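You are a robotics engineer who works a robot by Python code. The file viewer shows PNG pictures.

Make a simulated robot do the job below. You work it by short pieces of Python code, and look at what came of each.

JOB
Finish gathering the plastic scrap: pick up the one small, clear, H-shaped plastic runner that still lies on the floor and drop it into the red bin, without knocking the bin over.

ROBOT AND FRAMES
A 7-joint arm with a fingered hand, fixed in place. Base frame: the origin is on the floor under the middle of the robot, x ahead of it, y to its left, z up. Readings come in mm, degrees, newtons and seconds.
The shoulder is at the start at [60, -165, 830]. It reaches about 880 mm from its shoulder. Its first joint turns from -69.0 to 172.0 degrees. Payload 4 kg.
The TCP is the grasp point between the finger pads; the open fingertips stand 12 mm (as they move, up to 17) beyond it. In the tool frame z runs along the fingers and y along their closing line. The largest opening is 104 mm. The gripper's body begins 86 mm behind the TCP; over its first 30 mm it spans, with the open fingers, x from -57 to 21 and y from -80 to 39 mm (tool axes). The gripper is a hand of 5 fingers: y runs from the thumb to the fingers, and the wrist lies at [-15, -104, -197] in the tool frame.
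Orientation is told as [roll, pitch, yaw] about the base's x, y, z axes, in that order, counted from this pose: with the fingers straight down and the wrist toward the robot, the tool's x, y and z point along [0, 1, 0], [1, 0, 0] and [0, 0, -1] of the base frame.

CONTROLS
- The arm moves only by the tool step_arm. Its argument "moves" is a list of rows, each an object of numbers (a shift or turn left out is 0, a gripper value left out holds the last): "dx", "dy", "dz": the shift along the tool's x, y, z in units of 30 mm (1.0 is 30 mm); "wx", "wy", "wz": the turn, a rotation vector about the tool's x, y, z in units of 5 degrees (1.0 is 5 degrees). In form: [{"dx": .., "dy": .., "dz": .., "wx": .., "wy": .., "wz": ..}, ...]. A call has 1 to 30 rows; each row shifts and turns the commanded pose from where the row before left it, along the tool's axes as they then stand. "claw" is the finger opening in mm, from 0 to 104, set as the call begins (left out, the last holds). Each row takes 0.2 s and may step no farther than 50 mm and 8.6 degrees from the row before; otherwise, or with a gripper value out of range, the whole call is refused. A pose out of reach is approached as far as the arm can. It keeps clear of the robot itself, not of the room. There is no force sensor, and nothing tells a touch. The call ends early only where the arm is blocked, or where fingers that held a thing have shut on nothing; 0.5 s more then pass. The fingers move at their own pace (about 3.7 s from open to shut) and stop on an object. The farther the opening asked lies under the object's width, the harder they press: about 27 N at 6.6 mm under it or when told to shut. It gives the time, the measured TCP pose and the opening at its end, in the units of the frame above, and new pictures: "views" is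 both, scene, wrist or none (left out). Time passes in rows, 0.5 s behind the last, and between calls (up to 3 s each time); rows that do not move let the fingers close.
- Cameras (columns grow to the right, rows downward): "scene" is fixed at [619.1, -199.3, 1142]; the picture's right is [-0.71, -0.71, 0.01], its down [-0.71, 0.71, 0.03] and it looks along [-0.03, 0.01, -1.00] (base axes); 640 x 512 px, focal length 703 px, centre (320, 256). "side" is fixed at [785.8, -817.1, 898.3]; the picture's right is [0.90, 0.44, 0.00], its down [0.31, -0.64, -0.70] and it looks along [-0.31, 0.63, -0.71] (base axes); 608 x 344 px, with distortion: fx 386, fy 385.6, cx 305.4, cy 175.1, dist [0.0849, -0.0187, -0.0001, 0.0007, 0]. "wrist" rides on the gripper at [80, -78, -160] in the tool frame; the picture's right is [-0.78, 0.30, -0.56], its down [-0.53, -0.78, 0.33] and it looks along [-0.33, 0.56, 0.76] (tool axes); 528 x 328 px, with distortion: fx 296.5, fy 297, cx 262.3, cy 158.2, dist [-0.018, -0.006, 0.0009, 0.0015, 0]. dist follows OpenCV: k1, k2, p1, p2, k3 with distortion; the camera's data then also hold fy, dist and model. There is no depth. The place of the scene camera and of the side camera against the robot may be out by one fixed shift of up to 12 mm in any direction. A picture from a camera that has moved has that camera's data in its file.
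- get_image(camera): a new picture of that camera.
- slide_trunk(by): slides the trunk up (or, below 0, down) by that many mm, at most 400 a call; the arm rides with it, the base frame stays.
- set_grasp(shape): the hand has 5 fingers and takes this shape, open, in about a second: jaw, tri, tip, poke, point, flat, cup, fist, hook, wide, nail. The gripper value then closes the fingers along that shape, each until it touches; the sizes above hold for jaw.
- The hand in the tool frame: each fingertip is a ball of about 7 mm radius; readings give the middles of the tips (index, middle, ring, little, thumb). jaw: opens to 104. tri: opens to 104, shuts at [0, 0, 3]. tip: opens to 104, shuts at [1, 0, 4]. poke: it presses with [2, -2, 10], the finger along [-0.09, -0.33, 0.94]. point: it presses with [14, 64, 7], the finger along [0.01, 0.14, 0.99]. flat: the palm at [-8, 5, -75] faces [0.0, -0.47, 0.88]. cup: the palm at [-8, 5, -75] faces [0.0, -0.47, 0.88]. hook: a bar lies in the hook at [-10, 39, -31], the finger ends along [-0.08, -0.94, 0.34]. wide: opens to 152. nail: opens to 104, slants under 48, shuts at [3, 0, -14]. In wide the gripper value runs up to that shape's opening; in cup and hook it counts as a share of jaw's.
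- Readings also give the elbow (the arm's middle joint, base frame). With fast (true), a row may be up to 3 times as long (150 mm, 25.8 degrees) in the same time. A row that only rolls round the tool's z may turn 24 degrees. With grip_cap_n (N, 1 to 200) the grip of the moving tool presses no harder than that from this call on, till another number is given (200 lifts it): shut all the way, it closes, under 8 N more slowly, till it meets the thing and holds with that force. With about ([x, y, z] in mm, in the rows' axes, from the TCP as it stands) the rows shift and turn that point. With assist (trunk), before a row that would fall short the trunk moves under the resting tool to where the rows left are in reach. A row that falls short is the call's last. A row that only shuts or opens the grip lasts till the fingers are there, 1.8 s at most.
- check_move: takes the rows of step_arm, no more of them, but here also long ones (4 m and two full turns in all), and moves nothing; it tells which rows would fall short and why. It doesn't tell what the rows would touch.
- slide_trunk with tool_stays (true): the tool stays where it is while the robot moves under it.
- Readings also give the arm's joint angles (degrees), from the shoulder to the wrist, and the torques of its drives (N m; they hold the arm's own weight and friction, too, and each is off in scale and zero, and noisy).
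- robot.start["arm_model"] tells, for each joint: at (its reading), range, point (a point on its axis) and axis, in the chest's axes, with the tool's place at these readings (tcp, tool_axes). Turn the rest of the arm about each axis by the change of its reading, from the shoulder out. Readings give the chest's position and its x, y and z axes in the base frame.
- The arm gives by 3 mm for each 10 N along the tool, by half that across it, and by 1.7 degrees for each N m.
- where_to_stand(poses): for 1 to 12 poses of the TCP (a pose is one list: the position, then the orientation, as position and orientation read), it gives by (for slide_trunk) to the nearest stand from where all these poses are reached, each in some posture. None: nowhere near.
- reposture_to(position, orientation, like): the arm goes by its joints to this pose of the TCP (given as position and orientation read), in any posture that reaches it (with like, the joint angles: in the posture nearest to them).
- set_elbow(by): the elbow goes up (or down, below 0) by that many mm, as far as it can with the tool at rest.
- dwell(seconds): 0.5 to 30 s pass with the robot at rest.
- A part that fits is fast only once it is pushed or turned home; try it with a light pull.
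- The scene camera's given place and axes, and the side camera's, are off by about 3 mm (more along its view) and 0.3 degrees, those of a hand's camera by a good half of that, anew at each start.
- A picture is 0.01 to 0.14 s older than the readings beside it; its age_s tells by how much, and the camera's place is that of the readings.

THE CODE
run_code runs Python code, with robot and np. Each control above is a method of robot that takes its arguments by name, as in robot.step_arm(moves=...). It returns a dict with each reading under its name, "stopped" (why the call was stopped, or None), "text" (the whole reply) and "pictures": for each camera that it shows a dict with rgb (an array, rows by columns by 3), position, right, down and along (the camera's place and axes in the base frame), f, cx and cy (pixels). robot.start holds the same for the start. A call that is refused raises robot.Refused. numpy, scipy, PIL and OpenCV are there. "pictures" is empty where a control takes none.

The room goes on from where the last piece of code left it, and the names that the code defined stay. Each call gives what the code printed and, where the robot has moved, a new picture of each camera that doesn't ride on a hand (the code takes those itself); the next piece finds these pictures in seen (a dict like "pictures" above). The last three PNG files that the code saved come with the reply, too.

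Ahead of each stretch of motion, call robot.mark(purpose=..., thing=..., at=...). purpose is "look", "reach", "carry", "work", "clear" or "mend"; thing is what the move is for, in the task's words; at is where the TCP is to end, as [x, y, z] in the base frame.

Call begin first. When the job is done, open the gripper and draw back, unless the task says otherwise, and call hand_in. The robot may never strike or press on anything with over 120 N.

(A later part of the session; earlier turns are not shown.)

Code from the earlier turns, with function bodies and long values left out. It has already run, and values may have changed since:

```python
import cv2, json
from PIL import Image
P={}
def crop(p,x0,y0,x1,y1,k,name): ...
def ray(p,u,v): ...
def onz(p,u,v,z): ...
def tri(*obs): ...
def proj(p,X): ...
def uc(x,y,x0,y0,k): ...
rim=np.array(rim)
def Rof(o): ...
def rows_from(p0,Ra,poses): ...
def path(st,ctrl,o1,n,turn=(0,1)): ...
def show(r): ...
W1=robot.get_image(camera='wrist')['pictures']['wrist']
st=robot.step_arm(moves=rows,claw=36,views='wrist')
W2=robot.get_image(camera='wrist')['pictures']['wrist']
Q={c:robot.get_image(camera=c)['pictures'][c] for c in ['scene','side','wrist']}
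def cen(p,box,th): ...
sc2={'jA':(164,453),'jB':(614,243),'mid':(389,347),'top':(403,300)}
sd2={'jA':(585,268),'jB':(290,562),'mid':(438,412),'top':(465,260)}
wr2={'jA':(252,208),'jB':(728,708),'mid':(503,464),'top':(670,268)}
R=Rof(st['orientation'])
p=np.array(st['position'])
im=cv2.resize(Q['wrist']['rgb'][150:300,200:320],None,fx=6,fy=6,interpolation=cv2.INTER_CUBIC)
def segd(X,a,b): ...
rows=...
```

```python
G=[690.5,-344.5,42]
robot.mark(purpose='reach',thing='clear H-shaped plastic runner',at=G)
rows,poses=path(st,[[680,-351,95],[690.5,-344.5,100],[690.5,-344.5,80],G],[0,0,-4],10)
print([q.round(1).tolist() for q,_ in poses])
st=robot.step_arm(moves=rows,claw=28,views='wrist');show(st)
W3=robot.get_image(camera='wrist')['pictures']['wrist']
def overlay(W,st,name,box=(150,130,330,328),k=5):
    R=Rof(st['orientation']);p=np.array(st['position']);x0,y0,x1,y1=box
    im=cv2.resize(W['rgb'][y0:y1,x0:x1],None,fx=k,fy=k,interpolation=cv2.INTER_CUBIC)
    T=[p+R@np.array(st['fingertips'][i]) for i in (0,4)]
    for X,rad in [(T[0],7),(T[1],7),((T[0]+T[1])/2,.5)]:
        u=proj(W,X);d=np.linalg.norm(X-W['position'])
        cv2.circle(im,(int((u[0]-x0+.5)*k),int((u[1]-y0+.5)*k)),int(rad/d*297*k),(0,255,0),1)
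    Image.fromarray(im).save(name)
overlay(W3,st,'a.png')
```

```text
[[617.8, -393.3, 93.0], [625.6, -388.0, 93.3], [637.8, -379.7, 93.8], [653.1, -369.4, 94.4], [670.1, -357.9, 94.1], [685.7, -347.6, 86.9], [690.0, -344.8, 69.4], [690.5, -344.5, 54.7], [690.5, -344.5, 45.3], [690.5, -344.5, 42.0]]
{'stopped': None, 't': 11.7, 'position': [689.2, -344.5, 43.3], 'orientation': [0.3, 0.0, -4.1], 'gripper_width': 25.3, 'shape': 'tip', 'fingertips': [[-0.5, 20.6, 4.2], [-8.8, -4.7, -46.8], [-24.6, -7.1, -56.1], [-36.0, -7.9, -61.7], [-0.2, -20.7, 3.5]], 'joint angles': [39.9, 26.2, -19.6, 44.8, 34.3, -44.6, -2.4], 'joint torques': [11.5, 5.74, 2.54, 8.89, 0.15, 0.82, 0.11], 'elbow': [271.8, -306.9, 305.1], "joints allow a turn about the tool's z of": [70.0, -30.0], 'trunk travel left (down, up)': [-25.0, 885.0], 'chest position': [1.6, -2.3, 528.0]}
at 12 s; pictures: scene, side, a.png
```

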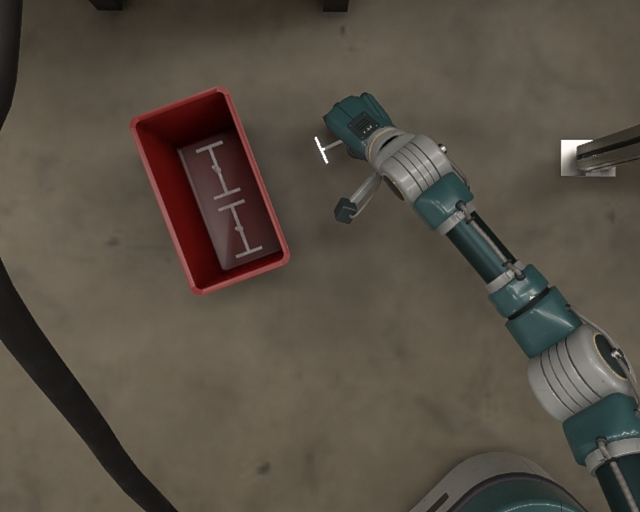

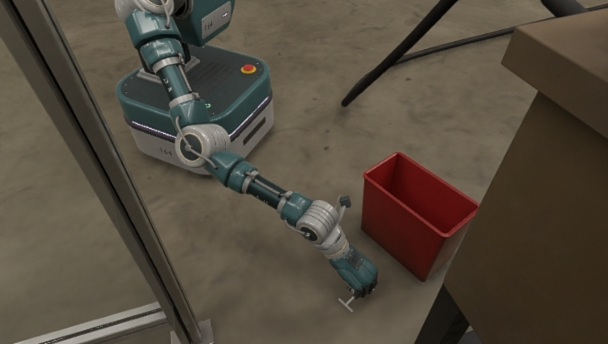

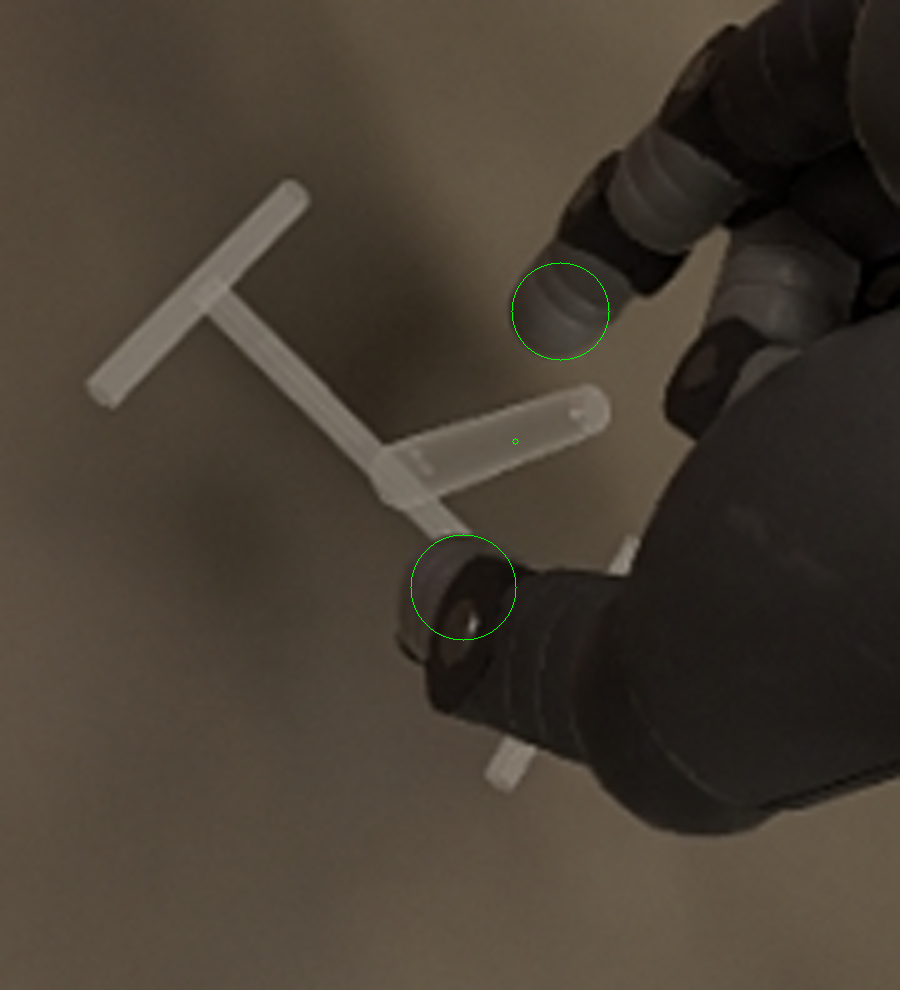

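```python
m=onz(W3,*uc(400,478,150,130,5),2.5);print(m,onz(W3,*uc(588,409,150,130,5),55))
print(tri((W3,*uc(588,409,150,130,5)),(Q['wrist'],*uc(670,268,120,80,8))))
assert np.linalg.norm(m[:2]-np.array(st['position'][:2]))<3
robot.mark(purpose='reach',thing='clear H-shaped plastic runner',at=st['position'])
st=robot.step_arm(moves=[{'dx':0}],claw=0,grip_cap_n=8,views='wrist');show(st)
W4=robot.get_image(camera='wrist')['pictures']['wrist'];overlay(W4,st,'a.png')
off=np.array([-3,2,-4.5])
s1=onz(P['scene'],*uc(412,400,115,70,4),10)+off;s2=onz(P['scene'],*uc(503,635,115,70,4),10)+off
print(s1,s2,(s1+s2)/2,np.degrees(np.arctan2(*(s1-s2)[[1,0]])),rim.mean(0)+off)
```

```text
[ 691.12651584 -346.61841893    2.5       ] [ 690.73047019 -345.52777102   55.        ]
(array([ 687.7, -342.4,   58.6]), [1.3, 1.3])
{'stopped': None, 't': 13.4, 'position': [689.1, -344.8, 43.7], 'orientation': [0.3, 0.0, -4.1], 'gripper_width': 1.3, 'shape': 'tip', 'fingertips': [[1.4, 8.9, 4.1], [-9.6, -3.4, -51.8], [-25.2, -6.6, -60.5], [-36.4, -8.3, -67.1], [0.3, -7.0, 3.3]], 'joint angles': [39.8, 26.2, -19.6, 44.9, 34.2, -44.7, -2.3], 'joint torques': [11.1, 5.54, 2.59, 8.62, 0.1, 0.74, 0.1], 'elbow': [271.8, -306.9, 305.1], "joints allow a turn about the tool's z of": [70.0, -30.0], 'trunk travel left (down, up)': [-25.0, 885.0], 'chest position': [1.6, -2.3, 528.0]}
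[ 798.14155721 -166.96442988    5.5       ] [ 706.1154642  -126.01965209    5.5       ] [ 752.12851071 -146.49204099    5.5       ] -23.98551254309544 [ 750.4   -146.     219.875]
at 13 s; pictures: scene, side, a.png
```

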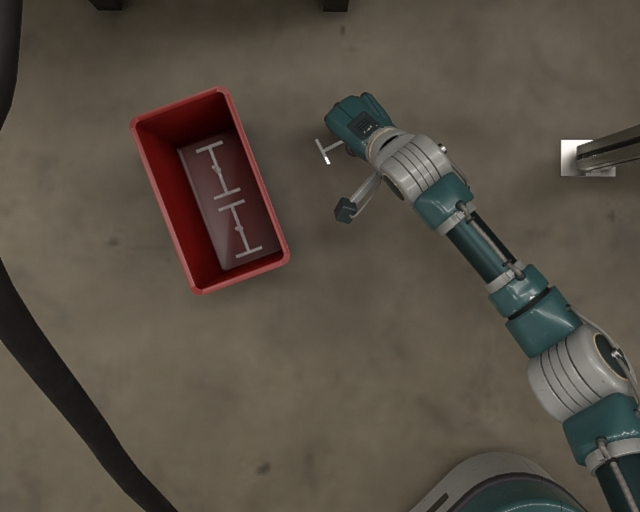

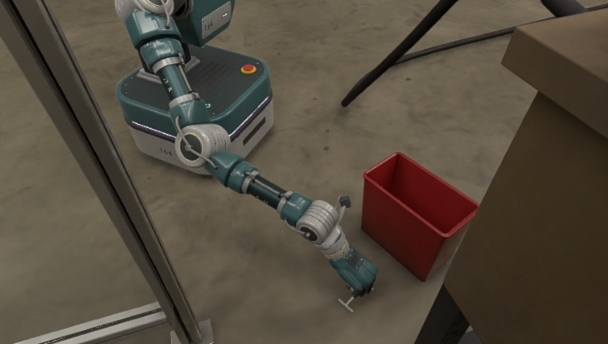

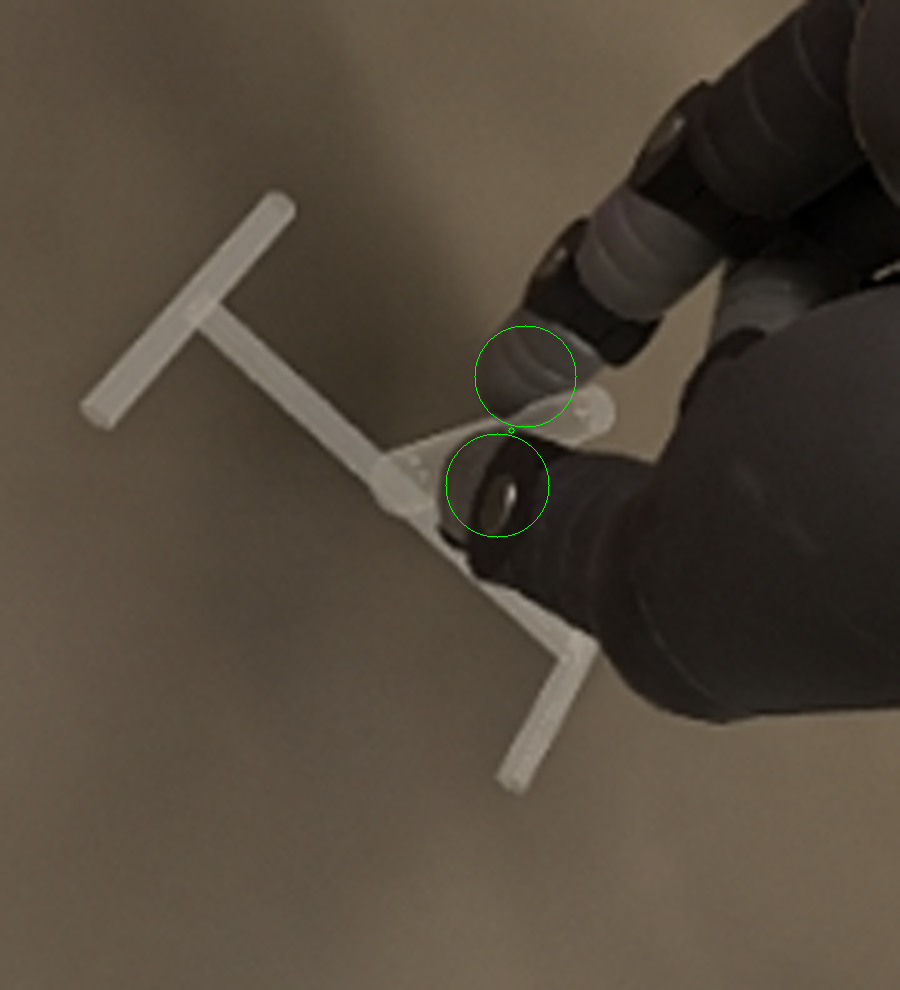

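```python
robot.mark(purpose='carry',thing='clear H-shaped plastic runner',at=[751,-146,225])
p=np.array(st['position'])
rows,poses=path(st,[p+[0,0,70]],st['orientation'],6)
st=robot.step_arm(moves=rows,views='wrist');show(st)
W5=robot.get_image(camera='wrist')['pictures']['wrist'];overlay(W5,st,'a.png')
```

```text
{'stopped': None, 't': 15.0, 'position': [690.9, -345.9, 113.6], 'orientation': [0.3, 0.0, -4.1], 'gripper_width': 1.4, 'shape': 'tip', 'fingertips': [[2.6, 8.7, 3.6], [-9.2, -2.0, -58.9], [-25.6, -4.0, -66.1], [-36.7, -6.3, -71.4], [0.3, -7.0, 3.3]], 'joint angles': [39.5, 30.2, -18.5, 58.0, 33.2, -55.9, 2.8], 'joint torques': [10.97, 6.57, 3.3, 8.67, 0.18, 0.78, 0.1], 'elbow': [265.6, -326.7, 313.4], "joints allow a turn about the tool's z of": [80.0, -40.0], 'trunk travel left (down, up)': [-25.0, 885.0], 'chest position': [1.6, -2.4, 528.0]}
at 15 s; pictures: scene, side, a.png
```

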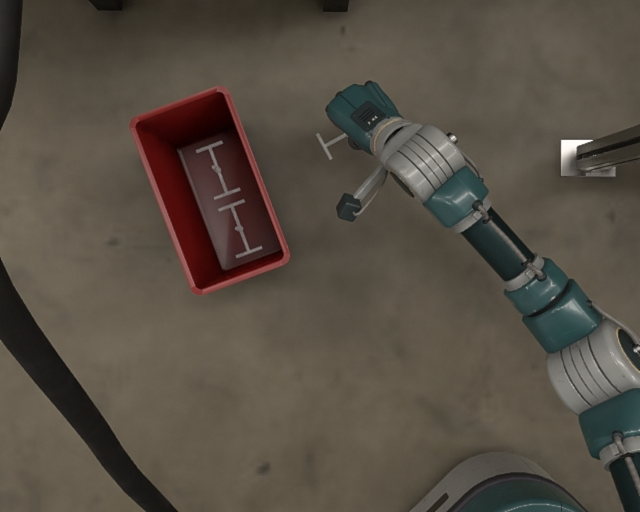

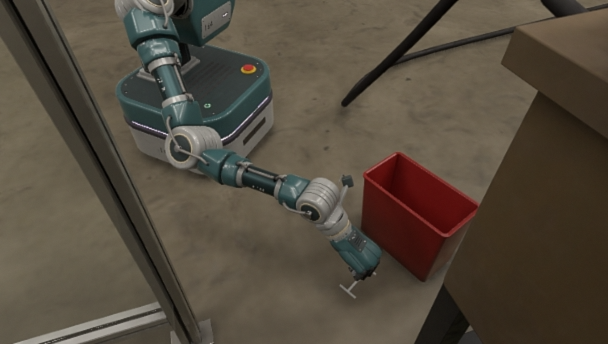

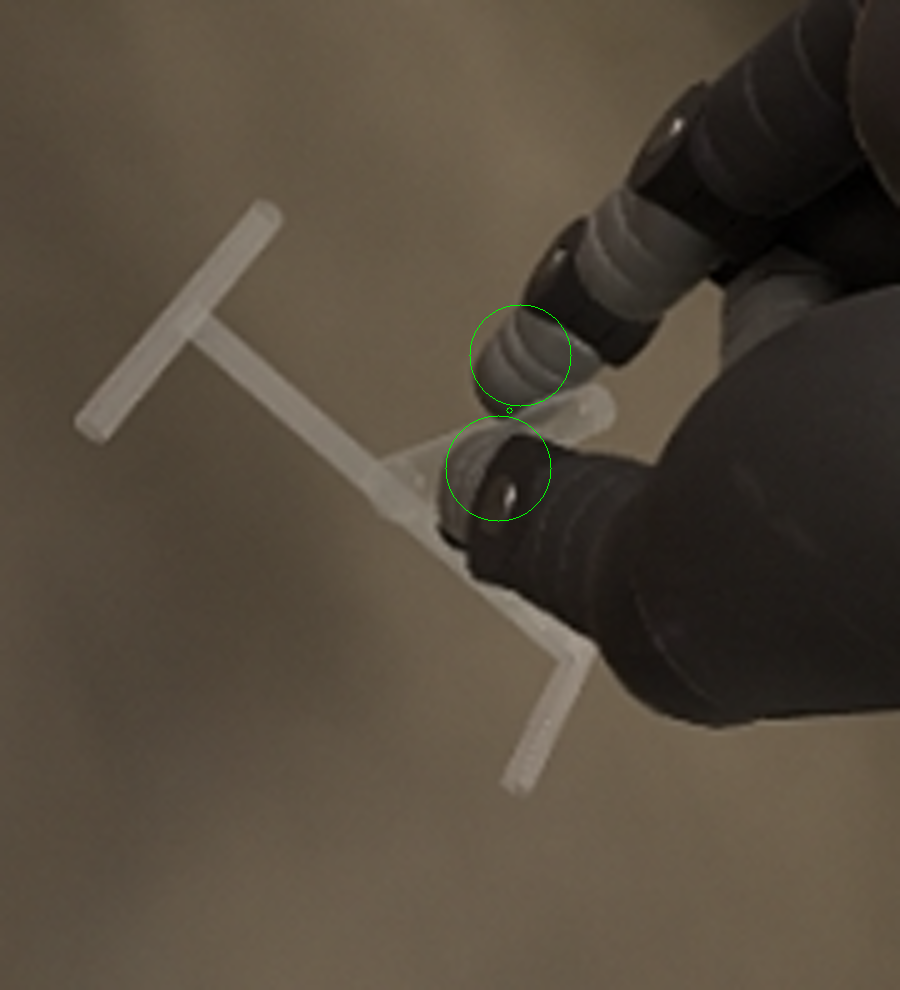

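```python
z=st['position'][2]-41
a=onz(W5,*uc(186,316,150,130,5),z);b=onz(W5,*uc(578,658,150,130,5),z)
ang=np.degrees(np.arctan2(*(a-b)[[1,0]]));print(a,b,(a+b)/2,np.linalg.norm(a-b),ang)
yaw=st['orientation'][2]+(65.5-ang);print(yaw)
p=np.array(st['position'])
rows,poses=path(st,[[p[0],p[1],300],[p[0],p[1],360],[735,-200,335],[751,-146,325],[751,-146,280]],[0,0,yaw],18)
n=np.array([-.425,-.905])
for q,_ in poses: print(q.round(), 'dist to near rim',round((q[:2]-rim[0,:2]-off[:2])@n))
ck=robot.check_move(moves=rows);print(ck['text'])
ok=all(q[2]-46>245 or abs((q[:2]-rim[0,:2]-off[:2])@n)>85 or (q[:2]-rim[0,:2]-off[:2])@n<-55 for q,_ in poses)
print(ok)
if ok and 'every row' in ck['text'] and -25<yaw<0:
    st=robot.step_arm(moves=rows,views='wrist');show(st)
    W6=robot.get_image(camera='wrist')['pictures']['wrist'];crop(W6,0,0,528,328,2,'a.png')
```

```text
[ 698.94174791 -308.8566183    72.6       ] [ 676.49652853 -387.04937493   72.6       ] [ 687.71913822 -347.95299661   72.6       ] 81.35044598195286 73.9838819336251
-12.583881933625099
[ 691. -346.  117.] dist to near rim 145
[ 691. -346.  126.] dist to near rim 145
[ 691. -346.  140.] dist to near rim 145
[ 691. -346.  160.] dist to near rim 144
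[ 691. -345.  185.] dist to near rim 144
[ 692. -343.  213.] dist to near rim 142
[ 693. -339.  245.] dist to near rim 137
[ 696. -329.  276.] dist to near rim 127
[ 702. -310.  305.] dist to near rim 108
[ 710. -282.  322.] dist to near rim 78
[ 720. -250.  329.] dist to near rim 46
[ 729. -220.  328.] dist to near rim 15
[ 737. -193.  323.] dist to near rim -13
[ 743. -171.  315.] dist to near rim -36
[ 748. -155.  304.] dist to near rim -52
[ 750. -148.  292.] dist to near rim -60
[ 751. -146.  283.] dist to near rim -62
[ 751. -146.  280.] dist to near rim -62
every row is in reach
fingertips at the last pose, as now bent (base frame): [[758.0, -143.0, 276.0], [745.0, -152.0, 339.0], [740.0, -167.0, 346.0], [736.0, -178.0, 351.0], [742.0, -142.0, 277.0]]
True
{'stopped': None, 't': 19.0, 'position': [748.2, -143.2, 280.4], 'orientation': [-0.1, -0.2, -12.2], 'gripper_width': 1.8, 'shape': 'tip', 'fingertips': [[2.6, 8.7, 3.6], [-9.2, -2.0, -58.9], [-25.6, -4.0, -66.1], [-36.7, -6.3, -71.4], [1.7, -7.2, 2.7]], 'joint angles': [58.9, 12.6, -29.2, 62.7, 14.4, -80.6, 30.4], 'joint torques': [13.29, 1.26, 2.99, 8.78, -0.42, 0.6, 0.11], 'elbow': [354.3, -230.3, 373.9], "joints allow a turn about the tool's z of": [60.0, -70.0], 'trunk travel left (down, up)': [-25.0, 885.0], 'chest position': [2.2, -0.7, 529.9]}
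at 19 s; pictures: scene, side, a.png
```

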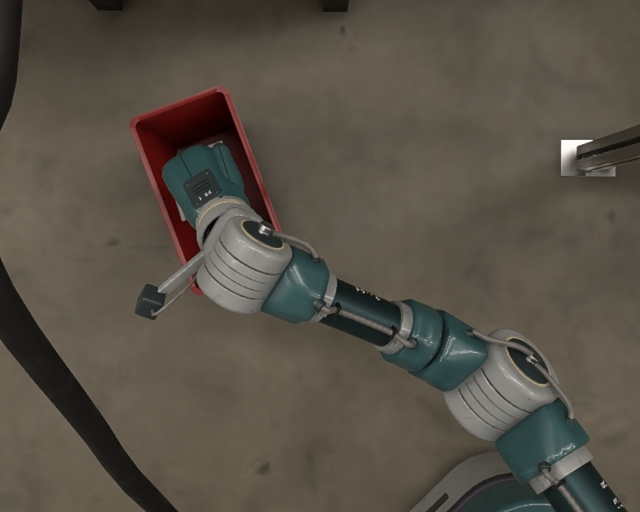

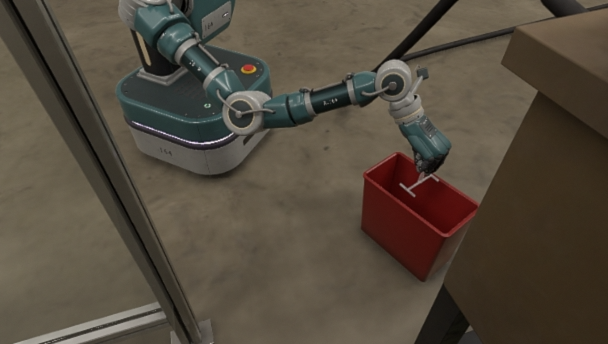

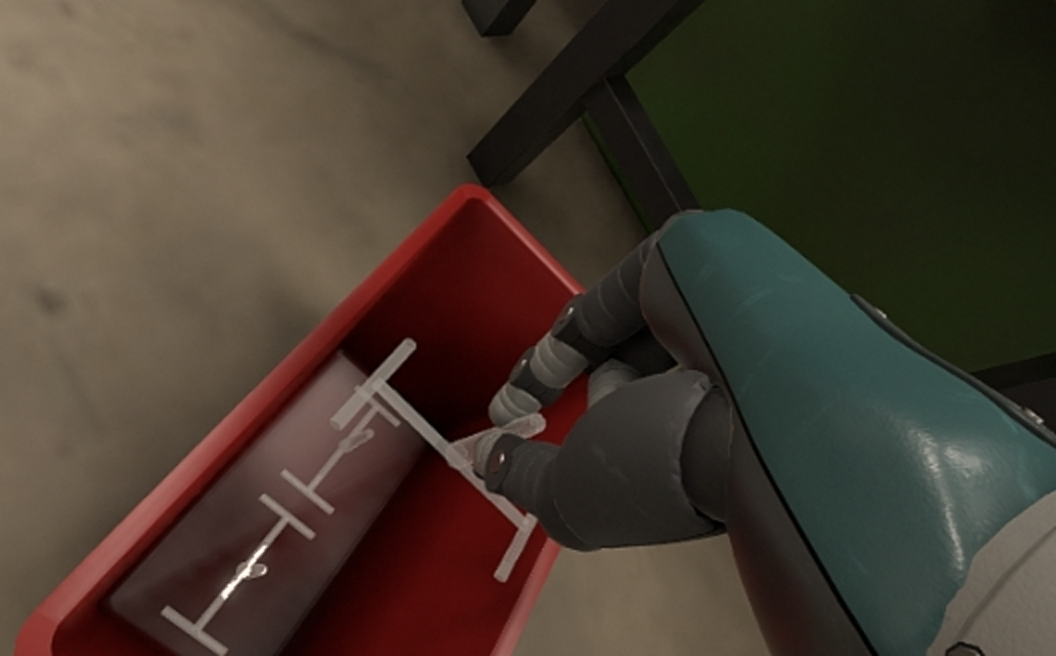

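```python
def w(x,y,z): return onz(W6,*uc(x,y,0,0,2),z)
c0=np.array([751,-146.]);ax=np.array([.905,-.425])
for nm,X in [('left rim in',w(58,625,221)),('left rim in2',w(468,200,221)),('right rim in',w(492,650,221)),('right rim in2',w(545,545,221)),('A1',w(410,344,239)),('A2',w(337,423,239)),('B2',w(501,576,239)),('mid',w(458,458,239)),('sprue1',w(344,448,8)),('sprue2',w(243,572,8))]:
    print(nm,X.round(1),'across',round((X[:2]-c0)@n,1),'along',round((X[:2]-c0)@ax,1))
```

```text
left rim in [676.5 -43.4 221. ] across -61.2 along -111.0
left rim in2 [ 878.6 -135.4  221. ] across -63.8 along 111.0
right rim in [ 685.1 -183.9  221. ] across 62.3 along -43.5
right rim in2 [ 727.1 -203.6  221. ] across 62.3 along 2.8
A1 [ 785.2 -117.5  239. ] across -40.4 along 18.9
A2 [747.5 -98.5 239. ] across -41.5 along -23.3
B2 [ 709.9 -172.6  239. ] across 41.5 along -25.9
mid [ 747.7 -146.6  239. ] across 1.9 along -2.7
sprue1 [ 795.8 -166.2    8. ] across -0.8 along 49.1
sprue2 [ 704.3 -124.4    8. ] across 0.3 along -51.5
at 19 s; pictures: none, as the robot has not moved
```

```python
D=[750.5,-144,205]
robot.mark(purpose='carry',thing='clear H-shaped plastic runner',at=D)
rows,poses=path(st,[D],[0,0,st['orientation'][2]],6)
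ck=robot.check_move(moves=rows);print(ck['text']);assert 'every row' in ck['text']
st=robot.step_arm(moves=rows);show(st)
assert st['stopped'] is None
robot.mark(purpose='clear',thing='clear H-shaped plastic runner',at=D)
st=robot.step_arm(moves=[{'dx':0}],claw=30,views='wrist');show(st)
W7=robot.get_image(camera='wrist')['pictures']['wrist'];crop(W7,0,0,528,328,2,'a.png')
```

```text
every row is in reach
fingertips at the last pose, as now bent (base frame): [[761.0, -144.0, 200.0], [748.0, -152.0, 263.0], [742.0, -168.0, 270.0], [739.0, -179.0, 275.0], [745.0, -142.0, 201.0]]
{'stopped': None, 't': 20.7, 'position': [751.0, -142.6, 203.8], 'orientation': [0.1, 0.2, -12.3], 'gripper_width': 1.8, 'shape': 'tip', 'fingertips': [[2.6, 8.7, 3.6], [-9.2, -2.0, -58.9], [-25.6, -4.0, -66.1], [-36.7, -6.3, -71.4], [1.7, -7.2, 2.7]], 'joint angles': [54.2, 11.5, -29.8, 57.1, 12.4, -71.2, 31.2], 'joint torques': [13.53, 1.21, 2.64, 8.25, -0.4, 0.79, 0.11], 'elbow': [342.9, -221.3, 346.9], "joints allow a turn about the tool's z of": [50.0, -60.0], 'trunk travel left (down, up)': [-25.0, 885.0], 'chest position': [2.2, -0.7, 529.9]}
{'stopped': None, 't': 22.4, 'position': [751.4, -142.8, 203.7], 'orientation': [0.1, 0.2, -12.3], 'gripper_width': 28.0, 'shape': 'tip', 'fingertips': [[-0.1, 22.6, 4.0], [-9.5, -4.4, -47.2], [-25.6, -6.2, -55.4], [-36.7, -7.7, -61.7], [0.0, -22.9, 2.1]], 'joint angles': [54.2, 11.5, -29.8, 56.9, 12.4, -71.1, 31.2], 'joint torques': [13.26, 1.22, 2.48, 8.75, -0.37, 0.67, 0.09], 'elbow': [345.0, -224.3, 344.8], "joints allow a turn about the tool's z of": [50.0, -60.0], 'trunk travel left (down, up)': [-25.0, 885.0], 'chest position': [2.2, -0.7, 529.9]}
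at 22 s; pictures: scene, side, a.png
```

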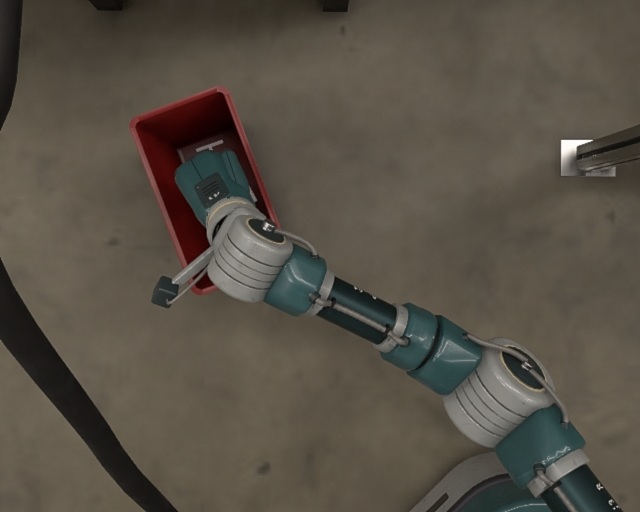

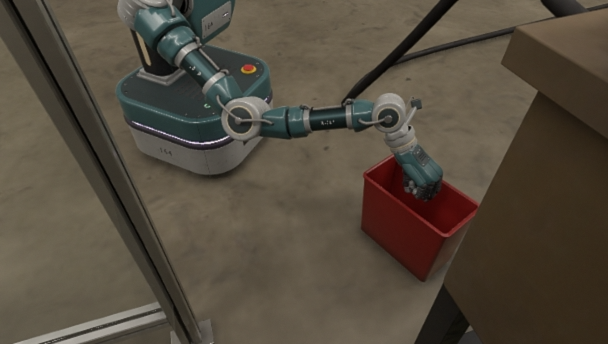

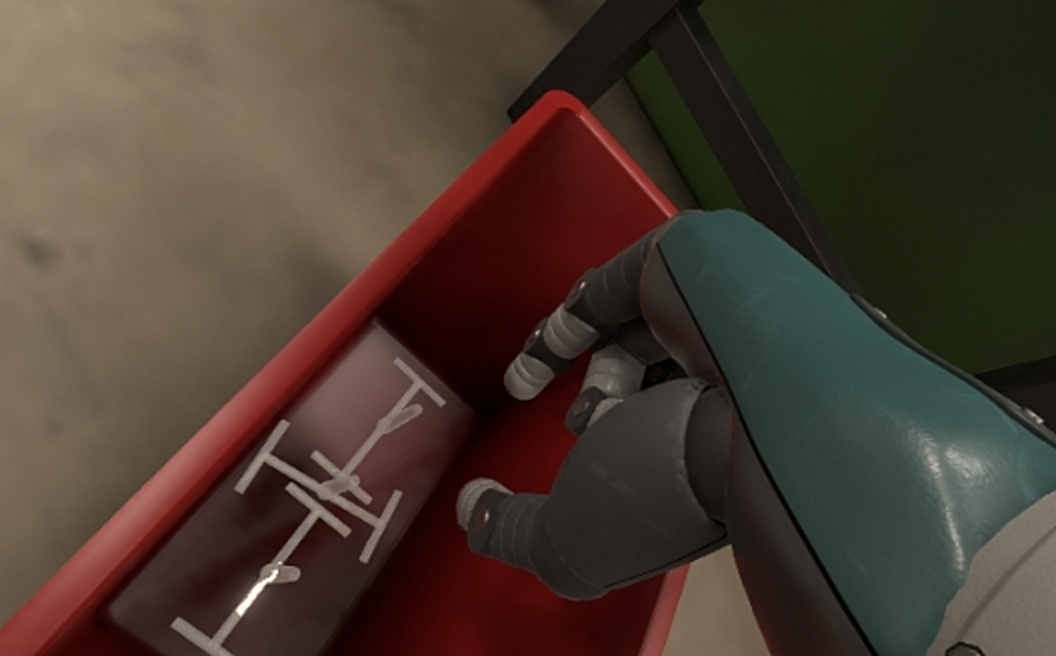

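```python
E=[600,-240,350]
robot.mark(purpose='clear',thing='red bin',at=E)
p=np.array(st['position'])
rows,poses=path(st,[[p[0],p[1],300],[p[0],p[1],350],E],[0,0,st['orientation'][2]],11)
ck=robot.check_move(moves=rows);print(ck['text']);assert 'every row' in ck['text']
st=robot.step_arm(moves=rows,claw=90,views='both');show(st)
F=robot.get_image(camera='scene')['pictures']['scene']
Image.fromarray(cv2.resize(np.hstack([P['scene']['rgb'][70:305,115:305],F['rgb'][70:305,115:305]]),None,fx=3,fy=3,interpolation=cv2.INTER_CUBIC)).save('a.png')
```

```text
every row is in reach
fingertips at the last pose, as now bent (base frame): [[621.0, -246.0, 347.0], [594.0, -249.0, 398.0], [588.0, -264.0, 407.0], [584.0, -275.0, 413.0], [578.0, -236.0, 348.0]]
{'stopped': None, 't': 25.2, 'position': [601.2, -242.5, 353.3], 'orientation': [0.1, 0.2, -12.3], 'gripper_width': 94.4, 'shape': 'tip', 'fingertips': [[0.3, 52.0, 4.1], [-8.7, -2.6, -46.9], [-25.6, -6.2, -55.4], [-36.7, -7.7, -61.7], [0.7, -52.8, 2.4]], 'joint angles': [45.6, 32.3, -17.4, 103.4, 27.0, -103.6, 30.4], 'joint torques': [10.53, 4.41, 3.85, 5.18, -0.3, 0.72, 0.05], 'elbow': [281.7, -343.7, 338.9], "joints allow a turn about the tool's z of": [150.0, -150.0], 'trunk travel left (down, up)': [-25.0, 885.0], 'chest position': [1.8, -1.1, 530.4]}
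at 25 s; pictures: scene, side, a.png
```

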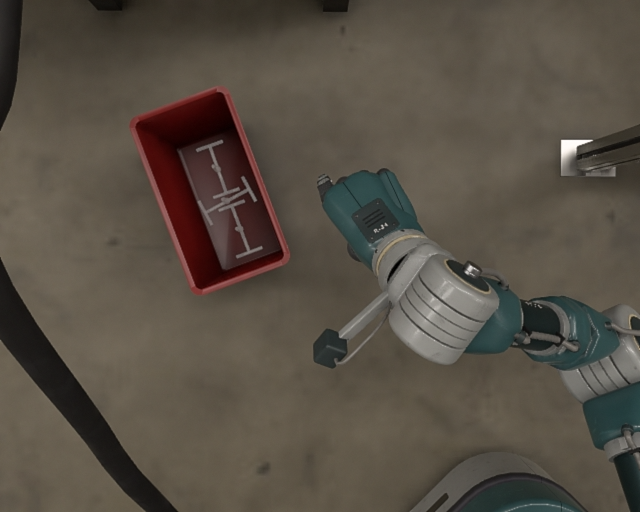

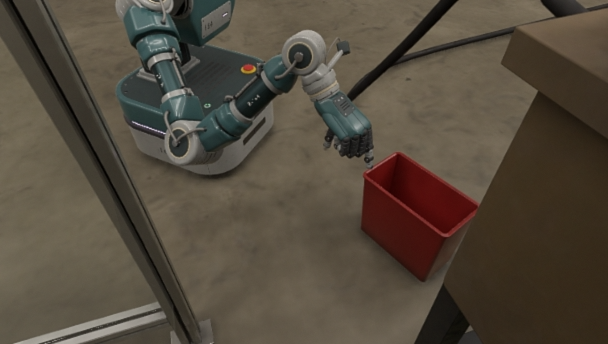

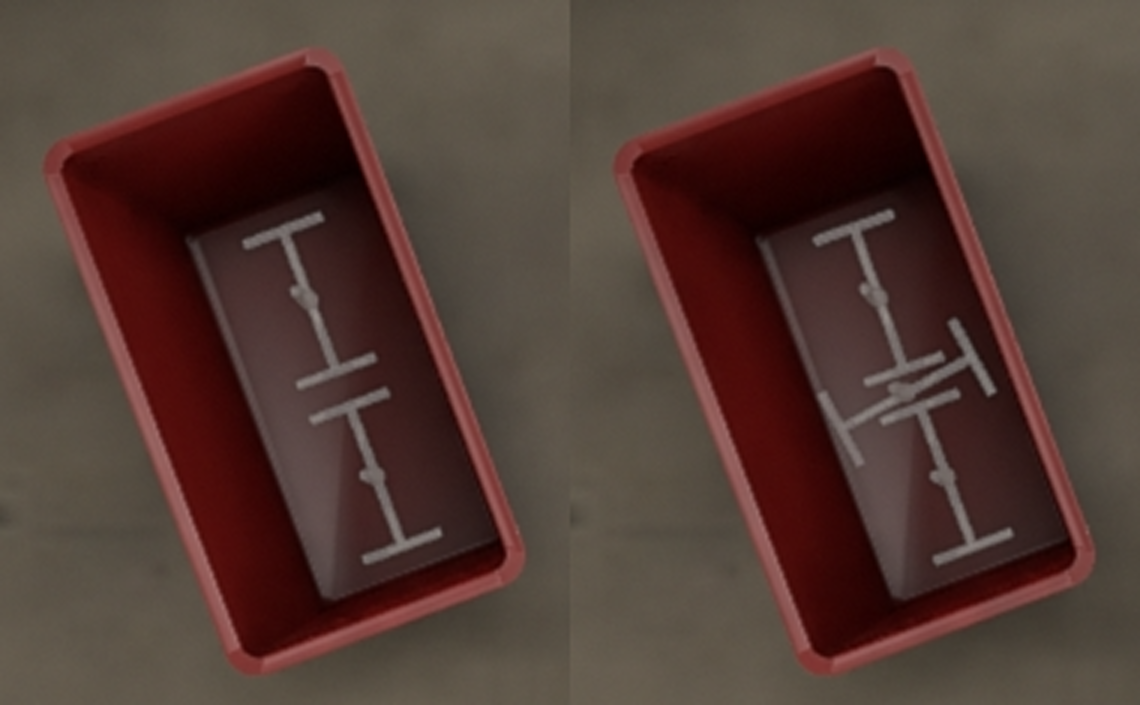

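Request:
hand_in()

```text
Handed in.
```

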